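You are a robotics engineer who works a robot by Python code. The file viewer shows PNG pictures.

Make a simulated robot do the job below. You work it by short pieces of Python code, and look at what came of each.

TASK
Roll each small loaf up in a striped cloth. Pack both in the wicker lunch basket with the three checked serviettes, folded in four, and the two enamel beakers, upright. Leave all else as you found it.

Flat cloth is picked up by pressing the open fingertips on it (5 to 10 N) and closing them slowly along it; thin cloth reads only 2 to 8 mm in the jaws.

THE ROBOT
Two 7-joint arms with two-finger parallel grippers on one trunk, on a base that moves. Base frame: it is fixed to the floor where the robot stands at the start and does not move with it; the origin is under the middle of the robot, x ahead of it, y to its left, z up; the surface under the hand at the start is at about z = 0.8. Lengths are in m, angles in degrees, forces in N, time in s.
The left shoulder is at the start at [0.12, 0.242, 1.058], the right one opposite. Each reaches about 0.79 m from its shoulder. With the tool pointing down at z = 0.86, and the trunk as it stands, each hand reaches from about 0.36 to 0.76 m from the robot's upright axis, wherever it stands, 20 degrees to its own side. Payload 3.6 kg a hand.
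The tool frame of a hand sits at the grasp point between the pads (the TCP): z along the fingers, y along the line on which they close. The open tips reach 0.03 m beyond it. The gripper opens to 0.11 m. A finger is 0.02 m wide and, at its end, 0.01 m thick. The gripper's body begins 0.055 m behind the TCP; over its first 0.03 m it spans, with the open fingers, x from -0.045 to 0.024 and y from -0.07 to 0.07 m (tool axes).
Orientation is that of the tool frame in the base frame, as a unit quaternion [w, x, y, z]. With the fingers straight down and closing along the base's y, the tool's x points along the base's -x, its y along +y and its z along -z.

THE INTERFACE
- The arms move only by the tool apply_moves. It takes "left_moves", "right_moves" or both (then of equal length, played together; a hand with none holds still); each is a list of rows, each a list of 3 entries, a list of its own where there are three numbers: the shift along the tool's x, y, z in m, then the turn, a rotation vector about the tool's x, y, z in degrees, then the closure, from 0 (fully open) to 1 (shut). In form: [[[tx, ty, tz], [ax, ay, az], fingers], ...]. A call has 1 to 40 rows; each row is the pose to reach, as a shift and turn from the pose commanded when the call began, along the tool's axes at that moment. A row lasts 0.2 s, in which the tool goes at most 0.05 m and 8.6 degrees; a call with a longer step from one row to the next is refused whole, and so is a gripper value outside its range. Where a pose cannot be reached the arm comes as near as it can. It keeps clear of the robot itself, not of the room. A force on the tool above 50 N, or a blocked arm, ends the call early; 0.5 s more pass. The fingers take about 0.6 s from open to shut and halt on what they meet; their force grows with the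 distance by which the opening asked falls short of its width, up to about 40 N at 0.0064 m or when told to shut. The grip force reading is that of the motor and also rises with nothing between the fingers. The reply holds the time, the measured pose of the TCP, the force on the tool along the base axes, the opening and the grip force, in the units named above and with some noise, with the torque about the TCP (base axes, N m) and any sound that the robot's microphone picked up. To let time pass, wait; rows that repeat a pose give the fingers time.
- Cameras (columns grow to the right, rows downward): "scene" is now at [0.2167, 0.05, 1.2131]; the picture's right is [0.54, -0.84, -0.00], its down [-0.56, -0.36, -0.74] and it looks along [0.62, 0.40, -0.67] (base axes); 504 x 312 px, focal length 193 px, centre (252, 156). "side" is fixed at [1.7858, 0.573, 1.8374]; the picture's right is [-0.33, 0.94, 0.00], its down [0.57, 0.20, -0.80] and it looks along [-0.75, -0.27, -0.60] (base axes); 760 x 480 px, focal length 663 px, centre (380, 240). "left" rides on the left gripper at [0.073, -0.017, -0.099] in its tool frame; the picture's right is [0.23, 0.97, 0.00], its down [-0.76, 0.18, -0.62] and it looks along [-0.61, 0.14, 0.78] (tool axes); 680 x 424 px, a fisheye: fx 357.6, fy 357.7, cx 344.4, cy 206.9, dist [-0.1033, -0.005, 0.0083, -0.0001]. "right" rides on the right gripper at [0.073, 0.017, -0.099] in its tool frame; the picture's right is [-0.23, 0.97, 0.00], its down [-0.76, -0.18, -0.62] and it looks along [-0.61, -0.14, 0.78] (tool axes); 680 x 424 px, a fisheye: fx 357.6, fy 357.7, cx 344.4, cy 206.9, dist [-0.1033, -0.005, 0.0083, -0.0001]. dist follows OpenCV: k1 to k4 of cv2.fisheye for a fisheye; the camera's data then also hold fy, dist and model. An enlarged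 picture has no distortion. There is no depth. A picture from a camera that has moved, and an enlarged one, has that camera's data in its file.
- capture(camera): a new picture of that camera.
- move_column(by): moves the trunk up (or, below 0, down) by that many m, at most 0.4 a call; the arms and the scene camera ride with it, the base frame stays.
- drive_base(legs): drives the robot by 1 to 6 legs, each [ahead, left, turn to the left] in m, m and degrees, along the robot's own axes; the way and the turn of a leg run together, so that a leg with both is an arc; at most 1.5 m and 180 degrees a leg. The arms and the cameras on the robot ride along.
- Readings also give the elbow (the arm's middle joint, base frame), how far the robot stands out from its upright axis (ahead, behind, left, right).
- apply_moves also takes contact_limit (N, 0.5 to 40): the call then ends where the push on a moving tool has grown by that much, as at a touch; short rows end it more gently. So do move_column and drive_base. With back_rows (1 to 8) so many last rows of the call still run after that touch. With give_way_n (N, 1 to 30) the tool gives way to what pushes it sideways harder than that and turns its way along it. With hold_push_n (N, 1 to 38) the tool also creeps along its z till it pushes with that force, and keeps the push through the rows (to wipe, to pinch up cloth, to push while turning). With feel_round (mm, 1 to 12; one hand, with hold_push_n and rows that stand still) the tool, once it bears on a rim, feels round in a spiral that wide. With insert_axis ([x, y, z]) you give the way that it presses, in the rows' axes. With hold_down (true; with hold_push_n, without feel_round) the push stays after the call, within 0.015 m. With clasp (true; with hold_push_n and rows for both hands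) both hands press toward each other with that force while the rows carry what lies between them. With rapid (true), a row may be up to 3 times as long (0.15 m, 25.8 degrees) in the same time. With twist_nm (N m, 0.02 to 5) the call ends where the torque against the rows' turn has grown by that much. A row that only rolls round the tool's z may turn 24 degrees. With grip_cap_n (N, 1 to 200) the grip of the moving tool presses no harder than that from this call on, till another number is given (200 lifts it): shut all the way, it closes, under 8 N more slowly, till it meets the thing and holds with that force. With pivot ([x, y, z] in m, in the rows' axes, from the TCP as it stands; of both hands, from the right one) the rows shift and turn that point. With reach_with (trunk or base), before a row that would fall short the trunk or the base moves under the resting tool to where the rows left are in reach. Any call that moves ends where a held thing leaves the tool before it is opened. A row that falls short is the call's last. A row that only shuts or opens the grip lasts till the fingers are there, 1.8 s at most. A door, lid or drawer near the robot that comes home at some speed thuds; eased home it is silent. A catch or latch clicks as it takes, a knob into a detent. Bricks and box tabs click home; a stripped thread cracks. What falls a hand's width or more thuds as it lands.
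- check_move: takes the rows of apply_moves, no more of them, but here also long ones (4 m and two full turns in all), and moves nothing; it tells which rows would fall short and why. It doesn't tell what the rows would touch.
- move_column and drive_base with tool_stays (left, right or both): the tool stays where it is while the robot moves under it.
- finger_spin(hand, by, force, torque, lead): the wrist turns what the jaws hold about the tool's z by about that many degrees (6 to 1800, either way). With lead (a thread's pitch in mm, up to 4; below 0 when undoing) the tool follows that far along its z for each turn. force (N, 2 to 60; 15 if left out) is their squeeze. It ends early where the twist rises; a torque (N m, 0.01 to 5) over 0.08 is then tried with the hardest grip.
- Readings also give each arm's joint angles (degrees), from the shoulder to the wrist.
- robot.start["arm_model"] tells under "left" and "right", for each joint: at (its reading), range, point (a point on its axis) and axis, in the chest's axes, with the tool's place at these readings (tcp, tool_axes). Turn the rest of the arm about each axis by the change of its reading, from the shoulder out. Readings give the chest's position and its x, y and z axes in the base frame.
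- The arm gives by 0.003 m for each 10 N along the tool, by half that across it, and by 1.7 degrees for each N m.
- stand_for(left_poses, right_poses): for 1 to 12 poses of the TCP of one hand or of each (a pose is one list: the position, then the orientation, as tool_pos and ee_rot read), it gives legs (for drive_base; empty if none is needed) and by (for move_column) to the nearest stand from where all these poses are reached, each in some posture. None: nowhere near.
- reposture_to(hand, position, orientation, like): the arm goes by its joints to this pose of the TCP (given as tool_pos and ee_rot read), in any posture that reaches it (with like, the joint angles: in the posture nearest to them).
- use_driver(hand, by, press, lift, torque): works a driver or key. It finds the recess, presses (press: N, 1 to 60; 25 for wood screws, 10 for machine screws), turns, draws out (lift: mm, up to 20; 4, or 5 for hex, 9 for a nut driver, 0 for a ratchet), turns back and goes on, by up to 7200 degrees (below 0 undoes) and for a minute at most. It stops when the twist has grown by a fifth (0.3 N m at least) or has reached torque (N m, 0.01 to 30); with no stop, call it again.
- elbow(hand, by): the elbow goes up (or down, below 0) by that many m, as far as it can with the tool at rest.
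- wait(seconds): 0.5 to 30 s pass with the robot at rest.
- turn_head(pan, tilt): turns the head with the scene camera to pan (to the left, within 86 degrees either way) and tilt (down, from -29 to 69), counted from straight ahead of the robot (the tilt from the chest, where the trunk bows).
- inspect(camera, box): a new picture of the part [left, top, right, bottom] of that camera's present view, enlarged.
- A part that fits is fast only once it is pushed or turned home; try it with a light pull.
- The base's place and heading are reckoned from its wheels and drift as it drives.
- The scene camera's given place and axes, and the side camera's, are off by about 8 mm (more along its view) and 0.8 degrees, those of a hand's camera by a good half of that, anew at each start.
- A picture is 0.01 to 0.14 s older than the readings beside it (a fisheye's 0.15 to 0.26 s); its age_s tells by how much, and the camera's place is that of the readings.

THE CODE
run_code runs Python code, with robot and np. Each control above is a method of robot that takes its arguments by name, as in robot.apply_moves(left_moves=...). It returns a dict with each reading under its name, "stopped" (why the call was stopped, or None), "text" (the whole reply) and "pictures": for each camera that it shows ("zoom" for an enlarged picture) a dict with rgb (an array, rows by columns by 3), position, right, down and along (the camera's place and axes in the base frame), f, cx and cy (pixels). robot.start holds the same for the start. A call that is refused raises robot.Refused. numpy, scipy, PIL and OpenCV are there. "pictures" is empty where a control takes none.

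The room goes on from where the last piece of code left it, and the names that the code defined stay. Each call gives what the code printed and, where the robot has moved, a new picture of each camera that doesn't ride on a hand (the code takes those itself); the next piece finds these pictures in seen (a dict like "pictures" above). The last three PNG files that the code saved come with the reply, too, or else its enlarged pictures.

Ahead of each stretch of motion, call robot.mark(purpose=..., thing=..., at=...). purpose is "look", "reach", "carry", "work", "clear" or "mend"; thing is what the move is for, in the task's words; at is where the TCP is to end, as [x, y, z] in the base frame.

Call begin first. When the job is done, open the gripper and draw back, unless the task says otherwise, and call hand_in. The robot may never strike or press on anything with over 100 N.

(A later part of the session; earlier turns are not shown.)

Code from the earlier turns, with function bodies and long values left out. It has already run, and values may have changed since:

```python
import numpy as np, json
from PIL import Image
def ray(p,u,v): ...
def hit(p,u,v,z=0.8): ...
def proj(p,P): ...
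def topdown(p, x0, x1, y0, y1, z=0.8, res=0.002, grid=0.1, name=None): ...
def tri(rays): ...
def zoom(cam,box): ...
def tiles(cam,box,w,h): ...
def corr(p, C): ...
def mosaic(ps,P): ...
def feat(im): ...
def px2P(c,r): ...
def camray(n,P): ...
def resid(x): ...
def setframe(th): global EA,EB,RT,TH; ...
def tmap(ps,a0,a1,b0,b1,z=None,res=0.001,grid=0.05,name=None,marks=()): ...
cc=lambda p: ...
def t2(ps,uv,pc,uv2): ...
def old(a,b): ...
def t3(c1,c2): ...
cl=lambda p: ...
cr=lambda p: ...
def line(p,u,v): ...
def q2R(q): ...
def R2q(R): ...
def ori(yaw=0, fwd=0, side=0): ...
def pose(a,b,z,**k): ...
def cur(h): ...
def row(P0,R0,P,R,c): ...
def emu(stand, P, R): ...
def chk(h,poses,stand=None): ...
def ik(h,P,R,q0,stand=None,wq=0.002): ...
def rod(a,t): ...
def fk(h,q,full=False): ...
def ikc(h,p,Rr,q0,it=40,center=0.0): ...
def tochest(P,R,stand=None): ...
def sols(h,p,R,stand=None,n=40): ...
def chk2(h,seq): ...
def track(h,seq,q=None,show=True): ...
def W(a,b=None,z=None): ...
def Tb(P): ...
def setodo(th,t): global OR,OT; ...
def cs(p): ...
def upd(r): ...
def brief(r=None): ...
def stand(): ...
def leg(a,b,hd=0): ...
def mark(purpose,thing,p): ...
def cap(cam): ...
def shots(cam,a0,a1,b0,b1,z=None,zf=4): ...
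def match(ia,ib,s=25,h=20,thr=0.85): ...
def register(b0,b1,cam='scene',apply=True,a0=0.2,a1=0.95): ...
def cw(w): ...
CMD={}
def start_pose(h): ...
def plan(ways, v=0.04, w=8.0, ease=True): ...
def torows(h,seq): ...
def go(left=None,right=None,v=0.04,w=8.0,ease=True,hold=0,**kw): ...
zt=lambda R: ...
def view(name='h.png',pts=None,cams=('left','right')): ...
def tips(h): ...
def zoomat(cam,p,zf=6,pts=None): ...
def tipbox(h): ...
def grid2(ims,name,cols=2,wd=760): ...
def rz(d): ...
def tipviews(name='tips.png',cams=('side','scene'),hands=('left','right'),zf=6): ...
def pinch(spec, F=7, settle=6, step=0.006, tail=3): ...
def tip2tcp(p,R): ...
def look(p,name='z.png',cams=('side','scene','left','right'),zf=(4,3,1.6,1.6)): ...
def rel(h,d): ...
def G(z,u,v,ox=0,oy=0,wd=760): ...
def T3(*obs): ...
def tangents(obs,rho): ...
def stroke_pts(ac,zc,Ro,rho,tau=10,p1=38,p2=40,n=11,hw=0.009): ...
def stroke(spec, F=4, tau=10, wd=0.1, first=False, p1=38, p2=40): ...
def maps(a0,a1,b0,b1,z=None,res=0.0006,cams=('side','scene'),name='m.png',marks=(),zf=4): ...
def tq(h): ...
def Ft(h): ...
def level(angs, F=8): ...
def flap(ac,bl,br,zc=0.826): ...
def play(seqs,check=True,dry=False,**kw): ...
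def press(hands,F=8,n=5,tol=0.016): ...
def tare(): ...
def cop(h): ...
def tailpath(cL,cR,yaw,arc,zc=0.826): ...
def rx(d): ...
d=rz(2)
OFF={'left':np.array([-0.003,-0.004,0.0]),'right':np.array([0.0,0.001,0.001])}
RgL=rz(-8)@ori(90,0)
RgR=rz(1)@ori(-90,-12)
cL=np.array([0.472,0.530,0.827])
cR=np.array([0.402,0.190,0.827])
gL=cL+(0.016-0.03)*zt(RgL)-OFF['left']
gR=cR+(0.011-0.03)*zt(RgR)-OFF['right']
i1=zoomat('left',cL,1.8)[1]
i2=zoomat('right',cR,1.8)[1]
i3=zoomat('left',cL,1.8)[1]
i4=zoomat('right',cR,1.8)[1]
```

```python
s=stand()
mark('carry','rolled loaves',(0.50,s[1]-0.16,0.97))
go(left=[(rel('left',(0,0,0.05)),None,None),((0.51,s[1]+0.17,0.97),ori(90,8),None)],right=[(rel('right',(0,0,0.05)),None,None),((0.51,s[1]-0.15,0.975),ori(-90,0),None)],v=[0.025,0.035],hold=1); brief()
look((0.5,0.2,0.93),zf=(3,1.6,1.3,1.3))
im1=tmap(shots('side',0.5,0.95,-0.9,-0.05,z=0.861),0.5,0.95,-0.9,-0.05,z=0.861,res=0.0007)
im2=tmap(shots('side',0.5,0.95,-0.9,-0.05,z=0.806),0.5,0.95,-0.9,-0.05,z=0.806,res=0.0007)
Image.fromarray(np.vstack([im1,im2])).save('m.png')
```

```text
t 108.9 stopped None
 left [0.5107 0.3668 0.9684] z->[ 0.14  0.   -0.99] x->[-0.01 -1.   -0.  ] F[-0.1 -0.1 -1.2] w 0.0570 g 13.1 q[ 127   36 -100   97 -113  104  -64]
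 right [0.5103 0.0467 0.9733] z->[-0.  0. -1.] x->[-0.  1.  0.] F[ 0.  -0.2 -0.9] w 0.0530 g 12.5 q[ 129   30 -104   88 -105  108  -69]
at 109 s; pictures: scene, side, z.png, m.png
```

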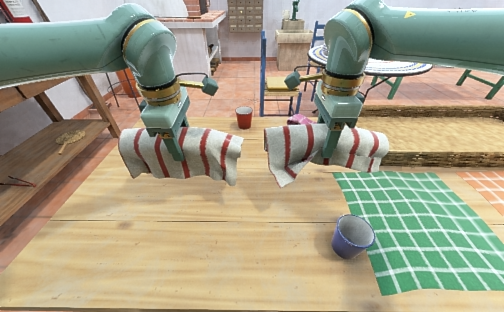

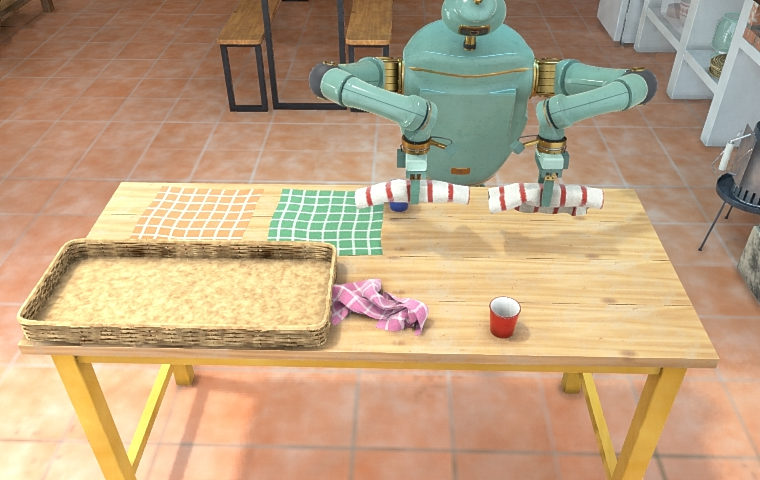

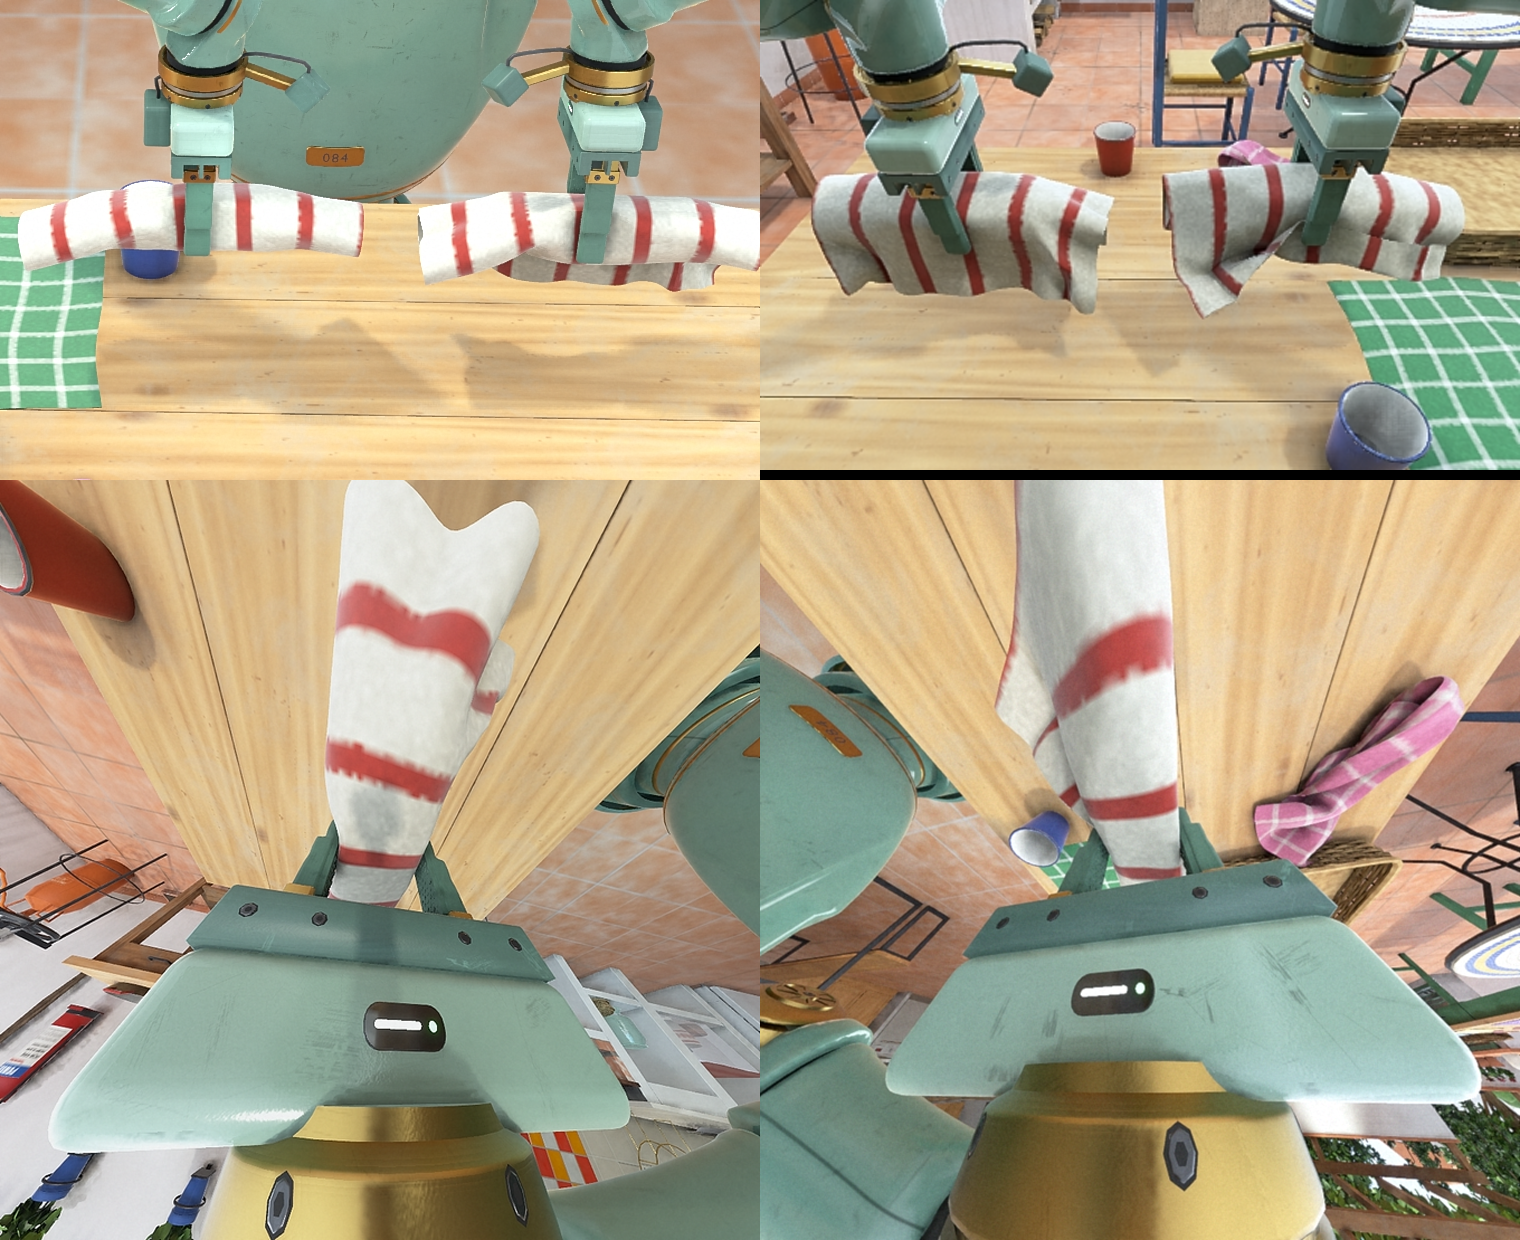

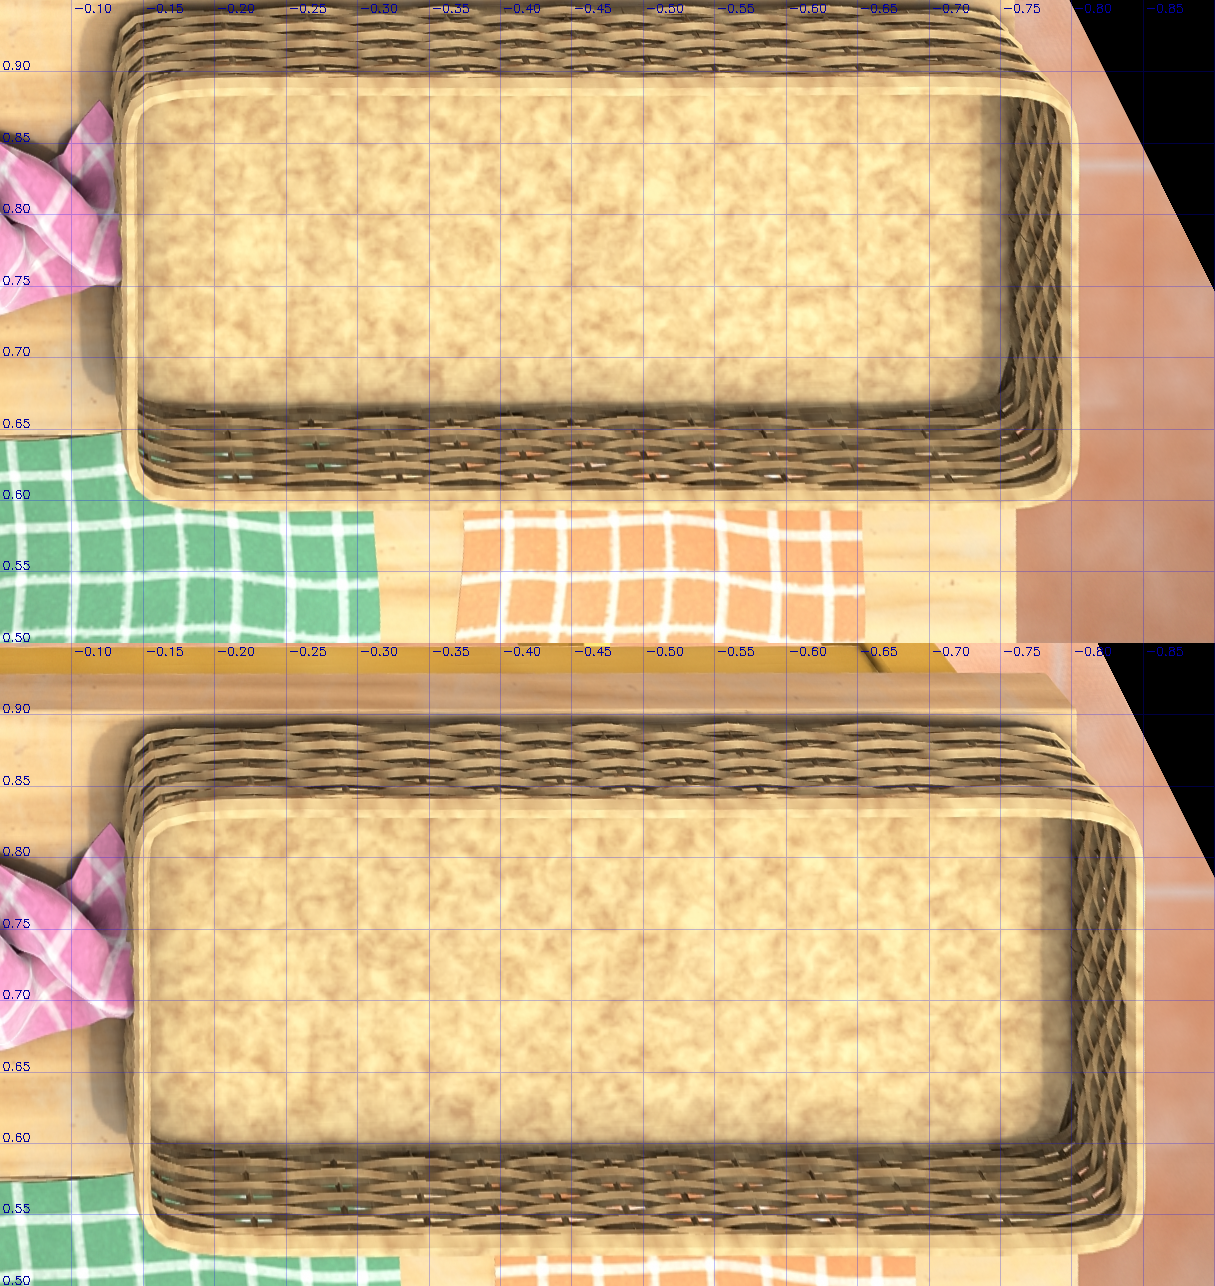

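```python
mark('carry','rolled loaves',(0.81,-0.63,0.85))
r=upd(robot.drive_base(legs=[leg(0.025,-0.47)])); CMD.clear(); print(r['stopped'],stand())
A,B=register(-0.85,0.1); print(stand()); brief()
def rollplace(h,b,tl0,tl1,dl):
    yw=90 if h=='left' else -90; out=[]
    for a,z,tl in [(0.76,0.945,tl0-8),(0.835,0.90,tl0),(0.842,0.872,tl0),(0.830,0.853,(tl0+tl1)/2),(0.815,0.841,tl1)]:
        Rr=ori(yw,tl); out.append((np.array([a,b,z])+(dl-0.03)*zt(Rr)-OFF[h],Rr,None))
    return out
PL=rollplace('left',-0.315,38,30,0.016);PR=rollplace('right',-0.628,38,31,0.011)
go(left=PL,right=PR,dry=True); track('left',[(None,p,R) for p,R,_ in PL]); track('right',[(None,p,R) for p,R,_ in PR])
```

```text
None [ 0.02280866 -0.4710735  -0.54603407]
scene n 146 inl 117 rot 0.10 scale 0.9991 shift(table) [ 0.0033 -0.0045] spread [0.09 0.23]
[ 0.01921211 -0.46582386 -0.64454431]
t 132.6 stopped None
 left [ 0.5963 -0.3071  0.9679] z->[ 0.14  0.   -0.99] x->[-0.01 -1.   -0.  ] F[-0.1 -0.4 -1.5] w 0.0571 g 12.6 q[ 127   36 -100   97 -113  104  -63]
 right [ 0.5908 -0.6268  0.9725] z->[-0.  0. -1.] x->[0.01 1.   0.  ] F[-0.  -0.4 -1. ] w 0.0530 g 11.8 q[ 128   30 -104   88 -105  108  -69]
9 rows every row is in reach
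   [ 0.76 -0.31  0.96] [ 121.   24. -104.   70. -119.   79.  -63.] err 0.000 elbow [0.46 0.   1.13]
   [ 0.83 -0.31  0.91] [ 112.   15. -105.   48. -118.   62.  -65.] err 0.000 elbow [ 0.49 -0.04  1.08]
   [ 0.84 -0.31  0.88] [ 109.   12. -104.   43. -117.   59.  -66.] err 0.000 elbow [ 0.5  -0.05  1.07]
   [ 0.83 -0.31  0.86] [ 107.   12. -104.   43. -116.   62.  -69.] err 0.000 elbow [ 0.5  -0.05  1.06]
   [ 0.81 -0.31  0.85] [ 107.   13. -104.   44. -116.   66.  -70.] err 0.000 elbow [ 0.5  -0.05  1.06]
   [ 0.75 -0.63  0.96] [ 121.   23. -104.   69. -119.   79.  -63.] err 0.000 elbow [ 0.66 -0.65  1.13]
   [ 0.82 -0.63  0.91] [ 112.   13. -104.   47. -118.   63.  -66.] err 0.000 elbow [ 0.66 -0.59  1.08]
   [ 0.83 -0.63  0.89] [ 109.   11. -104.   42. -117.   60.  -67.] err 0.000 elbow [ 0.66 -0.58  1.07]
   [ 0.82 -0.63  0.87] [ 108.   11. -104.   43. -116.   62.  -68.] err 0.000 elbow [ 0.66 -0.58  1.06]
   [ 0.81 -0.63  0.86] [ 107.   12. -104.   46. -116.   65.  -69.] err 0.000 elbow [ 0.66 -0.59  1.06]
at 134 s; pictures: scene, side, 609_zoom.png, 610_zoom.png, 611_zoom.png
```

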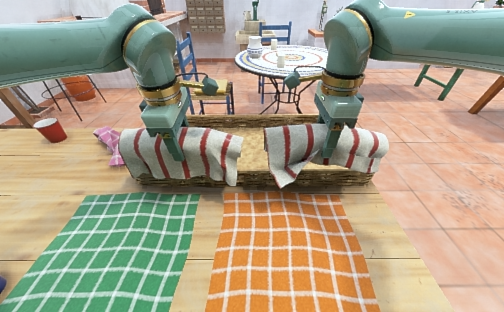

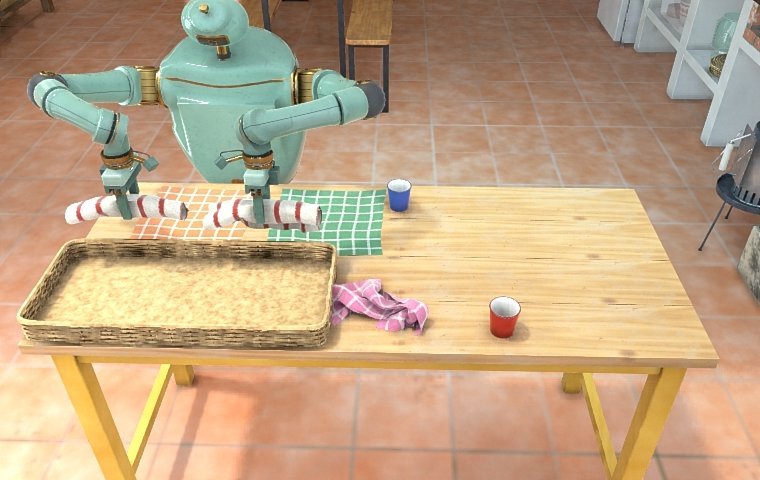

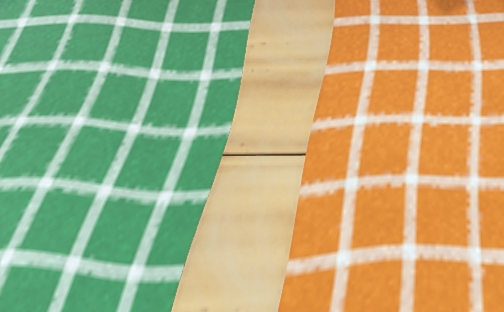

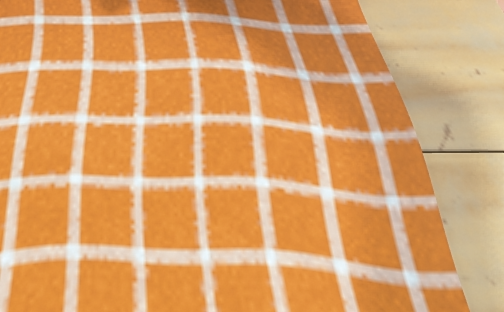

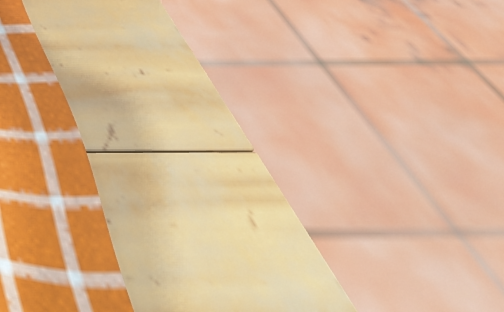

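```python
mark('carry','rolled loaves',PR[-1][0])
go(left=PL[:4],right=PR[:4],v=[0.04,0.03,0.018,0.012],w=6)
go(left=PL[4:],right=PR[4:],v=0.006,contact_limit=4); brief()
z1,i1=zoomat('side',(0.81,-0.47,0.84),2.3); z2,i2=zoomat('scene',(0.8,-0.47,0.84),2); i3=zoomat('left',(0.81,-0.36,0.83),1.5)[1]; i4=zoomat('right',(0.81,-0.58,0.83),1.5)[1]
grid2([i1,i2,i3,i4],'z.png')
```

```text
STOP stopped in row 4 (left hand): the force on the tool changed by as much as was asked; the commanded pose now lies on the row's line, as far along as the tool got
note: ["stopped in row 4 (left hand): the force on the tool changed by as much as was asked; the commanded pose now lies on the row's line, as far along as the tool got"]
t 138.9 stopped stopped in row 4 (left hand): the force on the tool changed by as much as was asked; the commanded pose now lies on the row's line, as far along as the tool got
 left [ 0.818  -0.311   0.8598] z->[ 0.53 -0.   -0.85] x->[-0. -1. -0.] F[-0.3 -0.1  0.4] w 0.0572 g 13.6 q[ 105   13  -97   43 -123   67  -71]
 right [ 0.8108 -0.6292  0.8633] z->[ 0.54 -0.   -0.84] x->[-0.  1. -0.] F[ 0.6 -0.5 -0.8] w 0.0541 g 14.1 q[ 106   12 -100   45 -120   66  -69]
at 139 s; pictures: scene, side, z.png
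```

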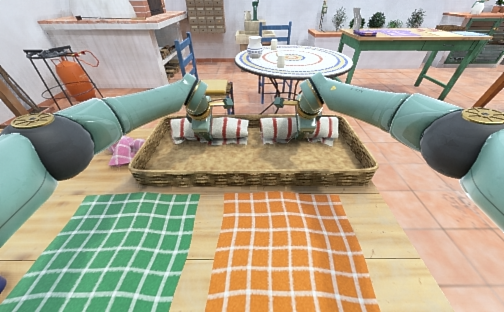

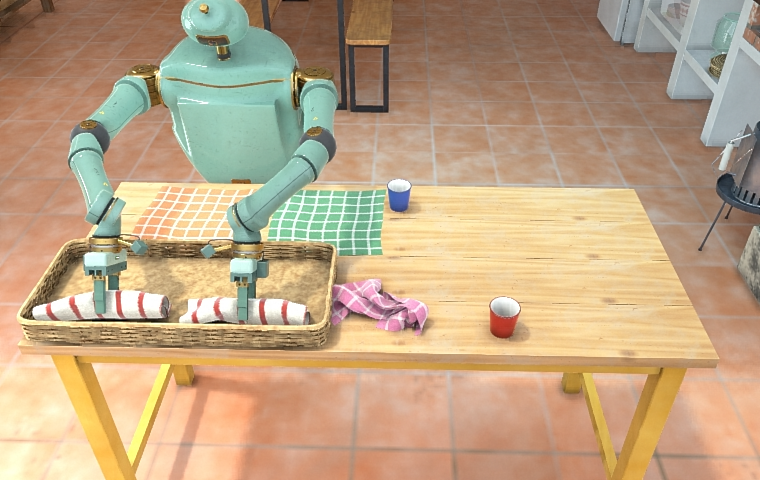

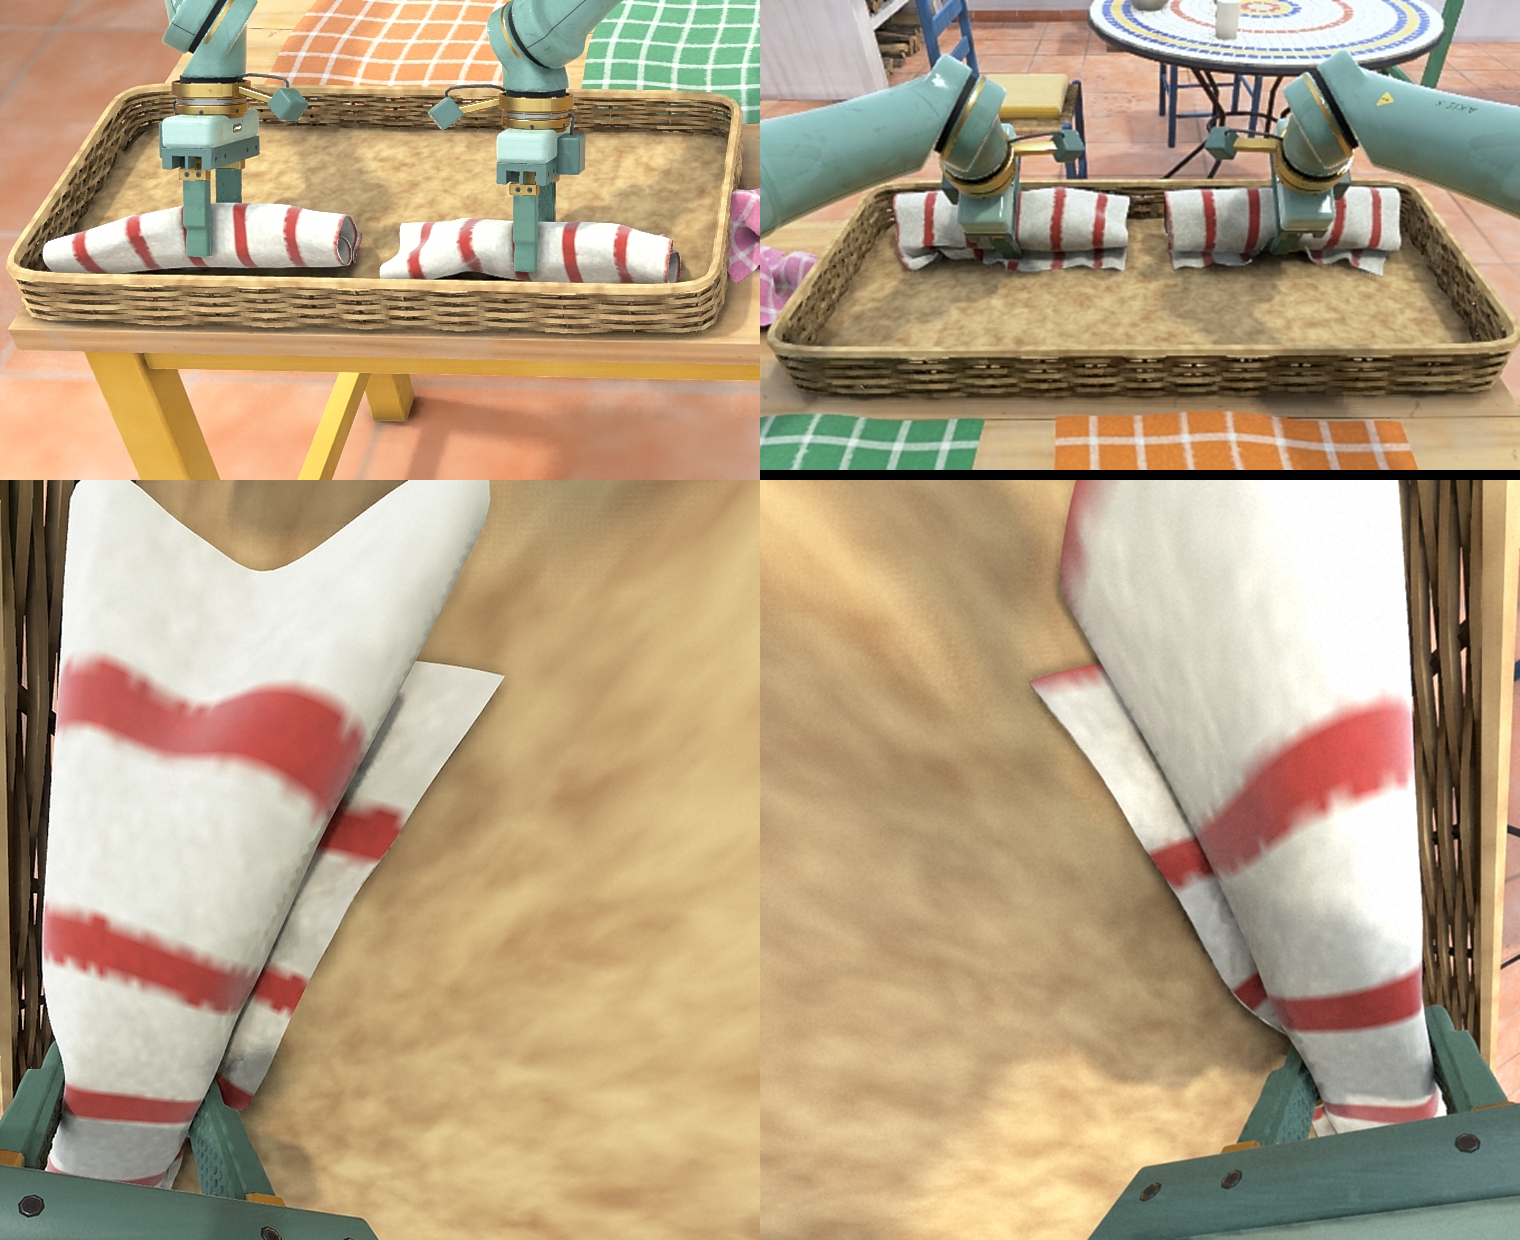

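```python
def rp(h,b,pts,dl):
    yw=90 if h=='left' else -90; out=[]
    for a,z,tl in pts:
        Rr=ori(yw,tl); out.append((np.array([a,b,z])+(dl-0.03)*zt(Rr)-OFF[h],Rr,None))
    return out
up=[(0.832,0.885,36),(0.848,0.915,40),(0.866,0.918,42)]
UL=rp('left',-0.315,up,0.016);UR=rp('right',-0.628,up,0.011)
mark('mend','rolled loaves',UR[-1][0])
go(left=UL,right=UR,v=0.022,hold=1); brief()
z1,i1=zoomat('side',(0.84,-0.47,0.87),2.3); z2,i2=zoomat('scene',(0.82,-0.47,0.87),2.6); i3=zoomat('left',(0.84,-0.55,0.87),2)[1]; i4=zoomat('right',(0.84,-0.40,0.87),2)[1]
grid2([i1,i2,i3,i4],'z.png')
```

```text
t 140.7 stopped None
 left [ 0.8605 -0.3107  0.9272] z->[ 0.66 -0.   -0.75] x->[-0. -1.  0.] F[ 0.1 -0.4 -1.5] w 0.0570 g 12.2 q[ 108    7  -94   30 -122   62  -76]
 right [ 0.8539 -0.6291  0.9305] z->[ 0.67  0.   -0.74] x->[-0.  1. -0.] F[ 0.9 -0.8 -0.8] w 0.0523 g 15.2 q[ 109    6  -97   32 -119   60  -75]
at 142 s; pictures: scene, side, z.png
```

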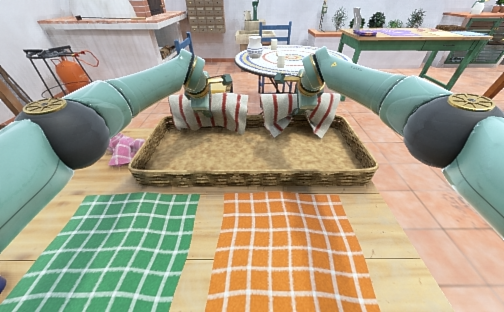

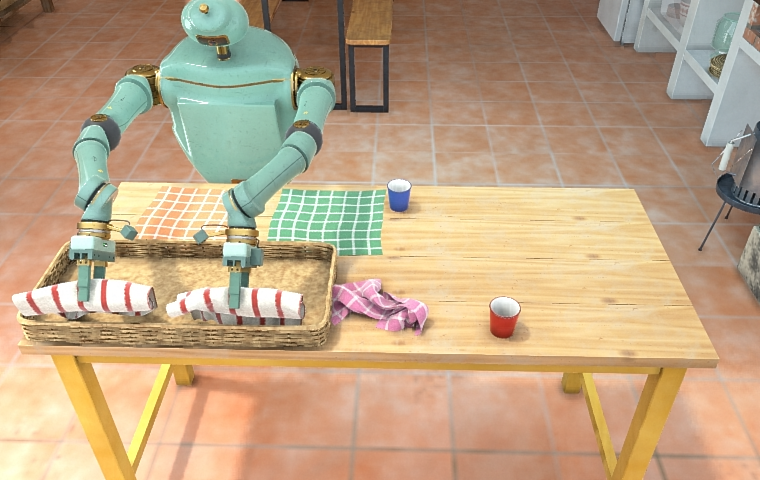

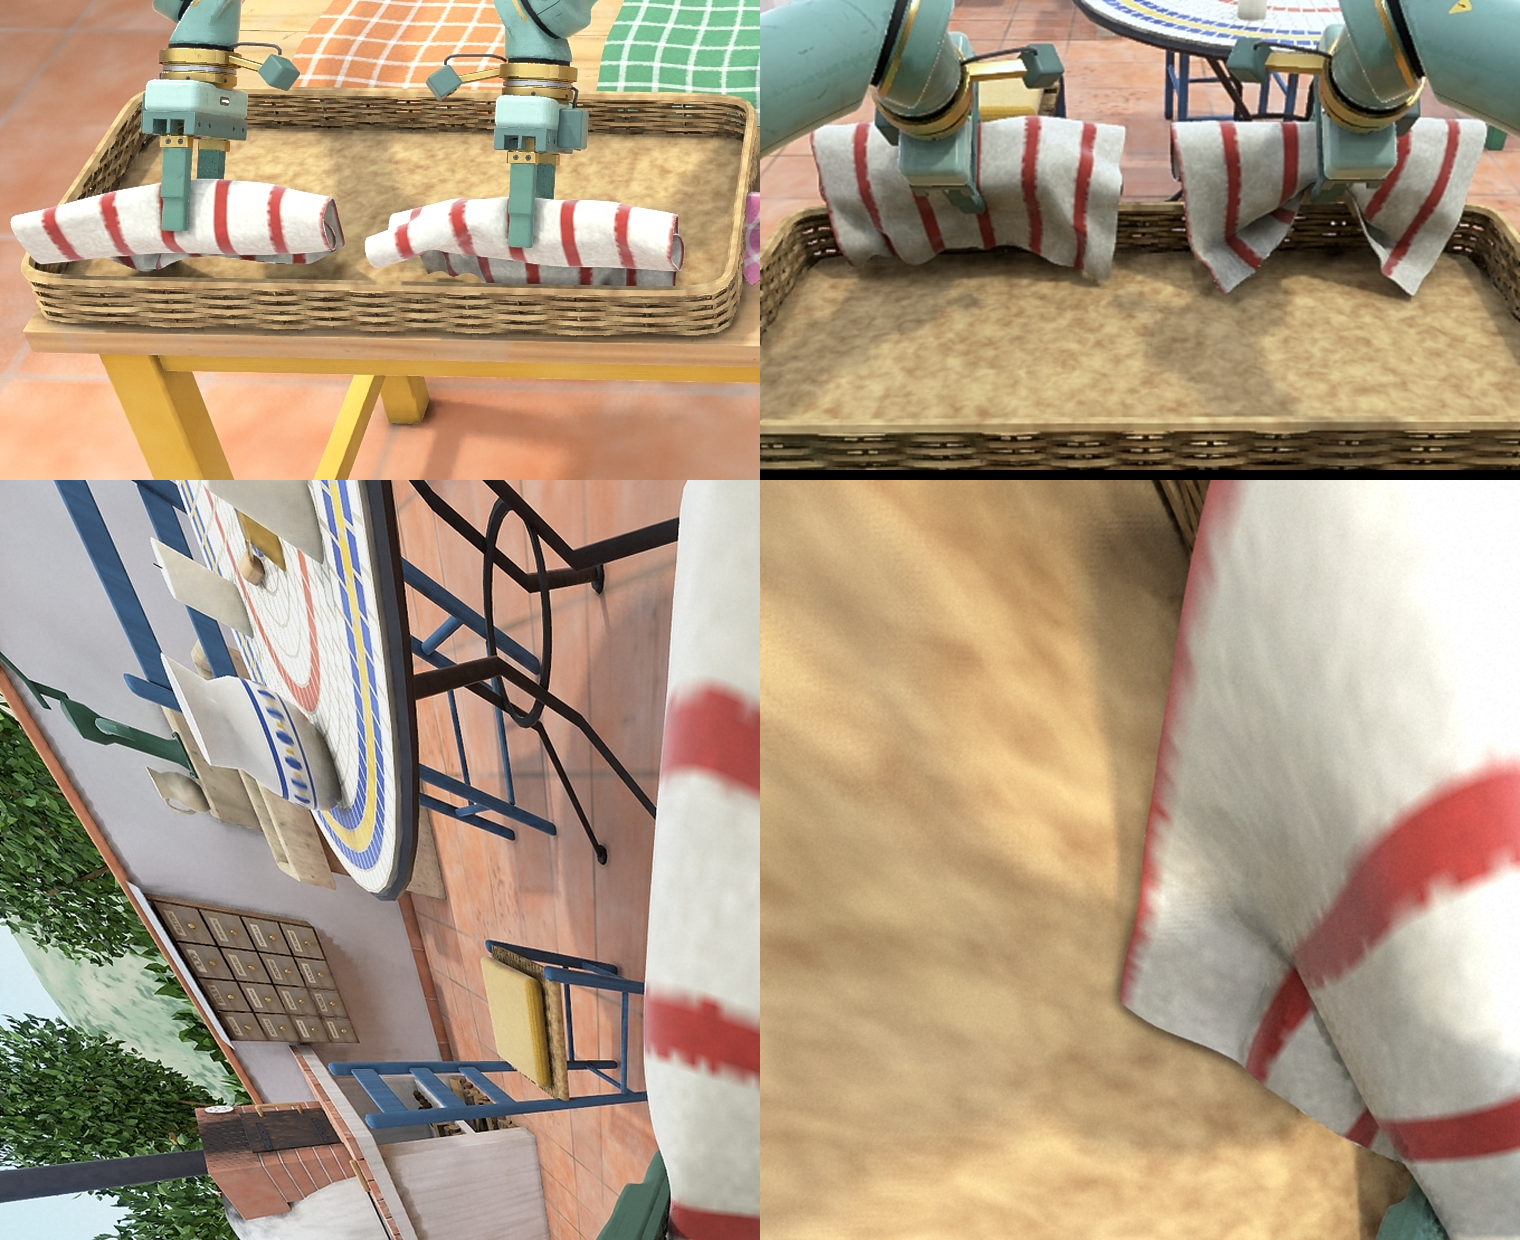

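```python
dn=[(0.846,0.903,41),(0.826,0.882,37),(0.810,0.860,31)]
DL=rp('left',-0.315,dn+[(0.805,0.841,27)],0.016);DR=rp('right',-0.628,dn+[(0.805,0.839,28)],0.011)
mark('carry','rolled loaves',DR[-1][0])
go(left=DL[:3],right=DR[:3],v=0.014)
go(left=DL[3:],right=DR[3:],v=0.006,contact_limit=4); brief()
z1,i1=zoomat('side',(0.81,-0.47,0.84),2.3); z2,i2=zoomat('scene',(0.8,-0.47,0.84),2.8); i3=zoomat('left',(0.81,-0.36,0.83),1.5)[1]; i4=zoomat('right',(0.81,-0.58,0.83),1.5)[1]
grid2([i1,i2,i3,i4],'z.png')
```

```text
STOP stopped in row 5 (right hand): the force on the tool changed by as much as was asked; the commanded pose now lies on the row's line, as far along as the tool got
note: ["stopped in row 5 (right hand): the force on the tool changed by as much as was asked; the commanded pose now lies on the row's line, as far along as the tool got"]
t 145.2 stopped stopped in row 5 (right hand): the force on the tool changed by as much as was asked; the commanded pose now lies on the row's line, as far along as the tool got
 left [ 0.8021 -0.3113  0.8574] z->[ 0.46  0.   -0.89] x->[ 0.01 -1.    0.  ] F[-0.4 -0.4 -1.2] w 0.0572 g 13.3 q[ 106   14  -98   45 -120   72  -73]
 right [ 0.7971 -0.6288  0.8605] z->[ 0.48 -0.   -0.88] x->[ 0.  1. -0.] F[ 0.7 -0.7  0. ] w 0.0520 g 13.9 q[ 107   13 -101   47 -118   70  -71]
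at 145 s; pictures: scene, side, z.png
```

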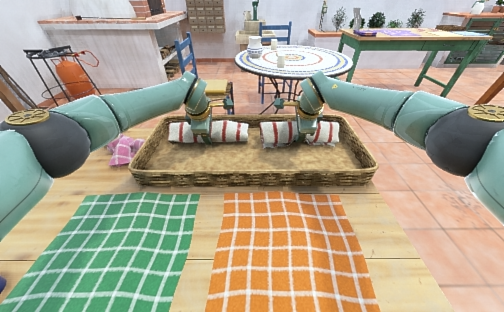

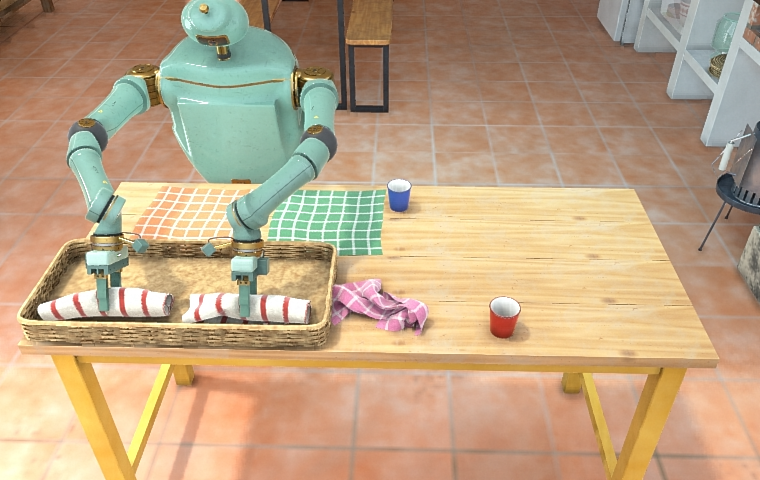

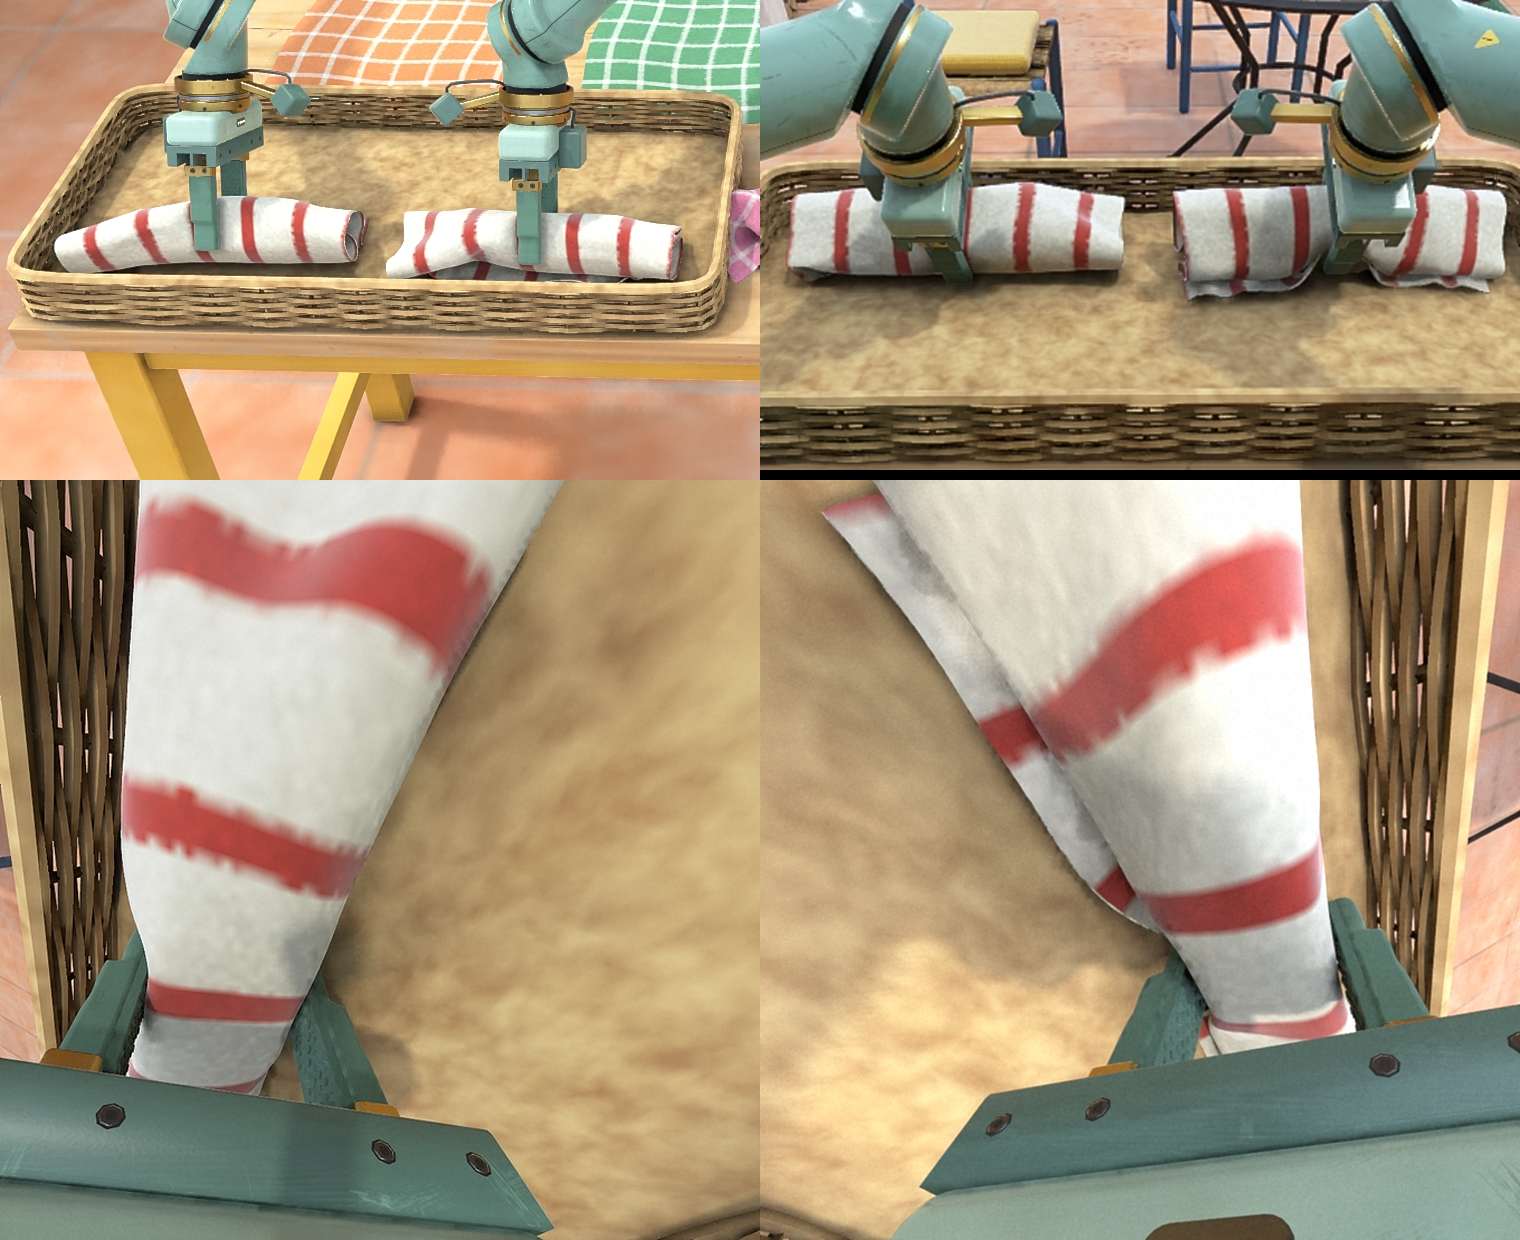

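```python
mark('clear','rolled loaves',(0.70,-0.64,0.95))
go(left=[(rel('left',(0.001,0,0.001)),None,0.072)],right=[(rel('right',(0.001,0,0.003)),None,0.069)],ease=False,hold=2)
zl,zr=zt(cur('left')[1]),zt(cur('right')[1])
go(left=[(rel('left',-0.055*zl),None,None),((0.62,-0.38,0.945),ori(90,8),0.05)],right=[(rel('right',-0.055*zr),None,None),((0.62,-0.66,0.945),ori(-90,8),0.05)],v=[0.02,0.04],grip_cap_n=200); brief()
z1,i1=zoomat('side',(0.81,-0.47,0.84),2.3); z2,i2=zoomat('scene',(0.8,-0.47,0.84),2.8); grid2([i1,i2],'z.png')
maps(0.22,0.62,-0.76,-0.33,cams=('side','scene'),zf=3)
```

```text
t 149.1 stopped None
 left [ 0.6206 -0.3793  0.9455] z->[ 0.14  0.   -0.99] x->[-0. -1. -0.] F[ 0.1 -0.1 -0.3] w 0.0492 g 0.0 q[ 123   23 -100   86 -113  101  -59]
 right [ 0.6206 -0.6602  0.9455] z->[ 0.13 -0.   -0.99] x->[ 0.  1. -0.] F[ 0.2 -0.2  0.3] w 0.0490 g 0.2 q[ 126   35 -105   90 -110   98  -67]
at 149 s; pictures: scene, side, z.png, m.png
```

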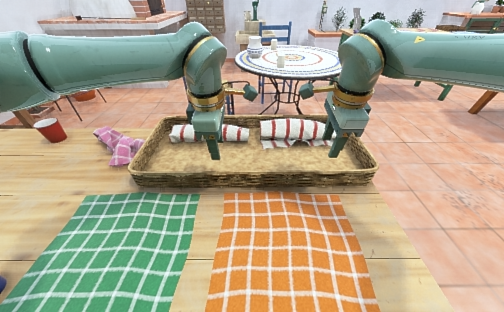

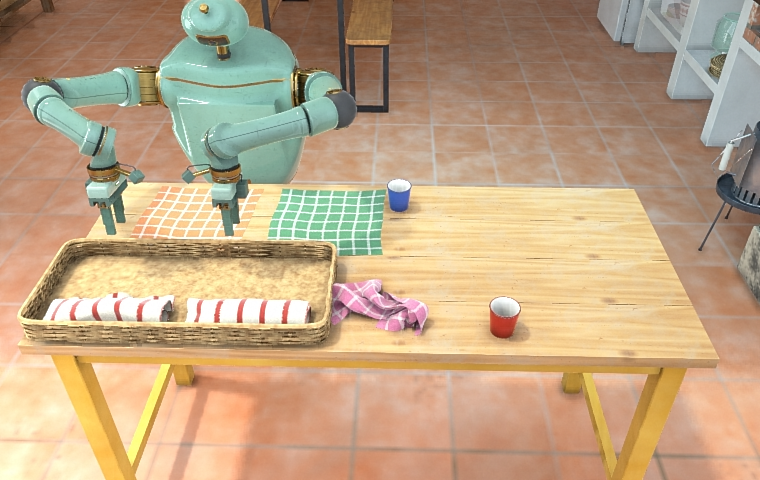

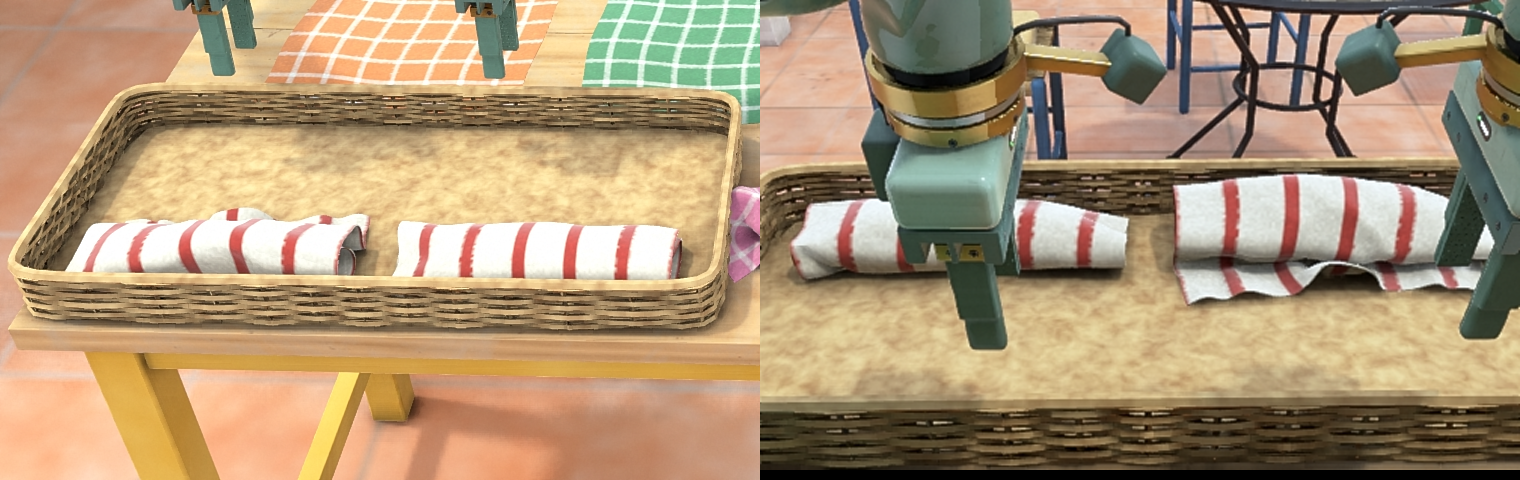

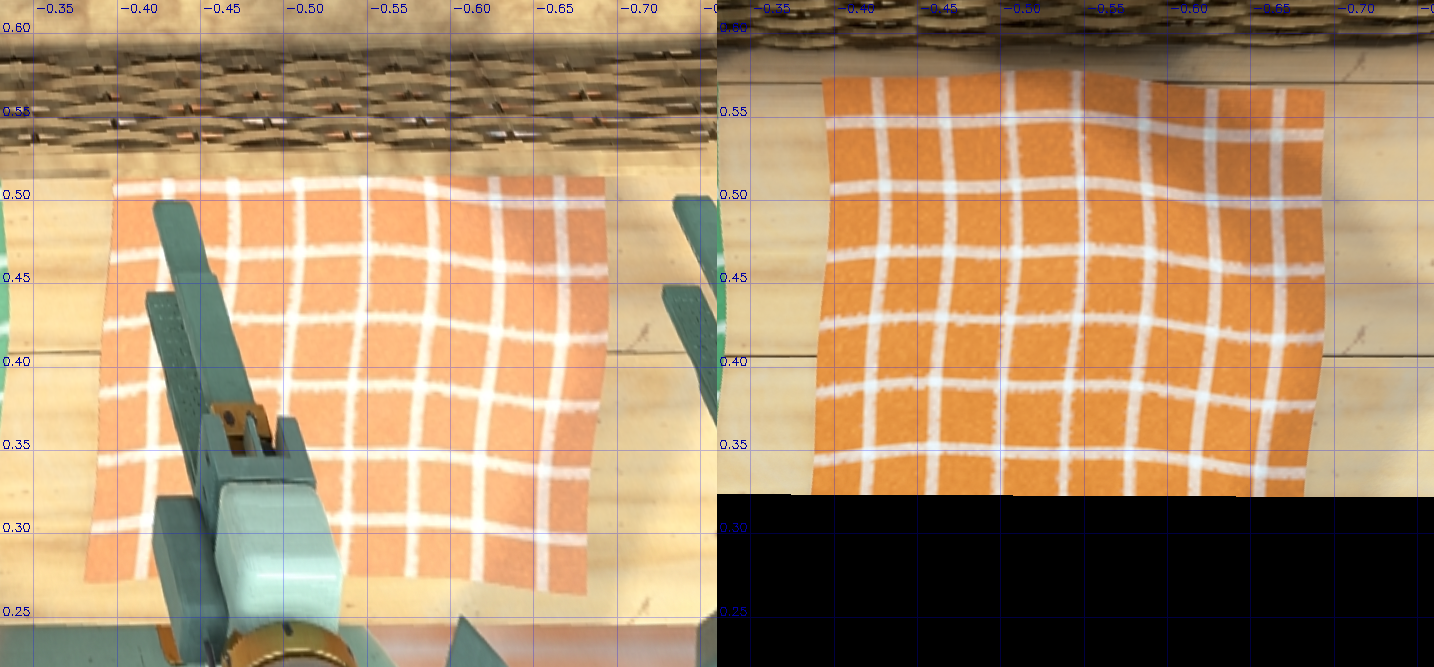

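```python
z1,i1=zoomat('side',(0.83,-0.62,0.84),5); z2,i2=zoomat('side',(0.83,-0.33,0.84),5); z3,i3=zoomat('scene',(0.82,-0.61,0.83),5); z4,i4=zoomat('scene',(0.82,-0.33,0.83),5)
z5,i5=zoomat('left',(0.82,-0.55,0.83),3);z6,i6=zoomat('right',(0.82,-0.42,0.83),3)
grid2([i1,i2,i3,i4],'z.png'); grid2([i5,i6],'z2.png')
```

```text
at 149 s; pictures: z.png, z2.png
```

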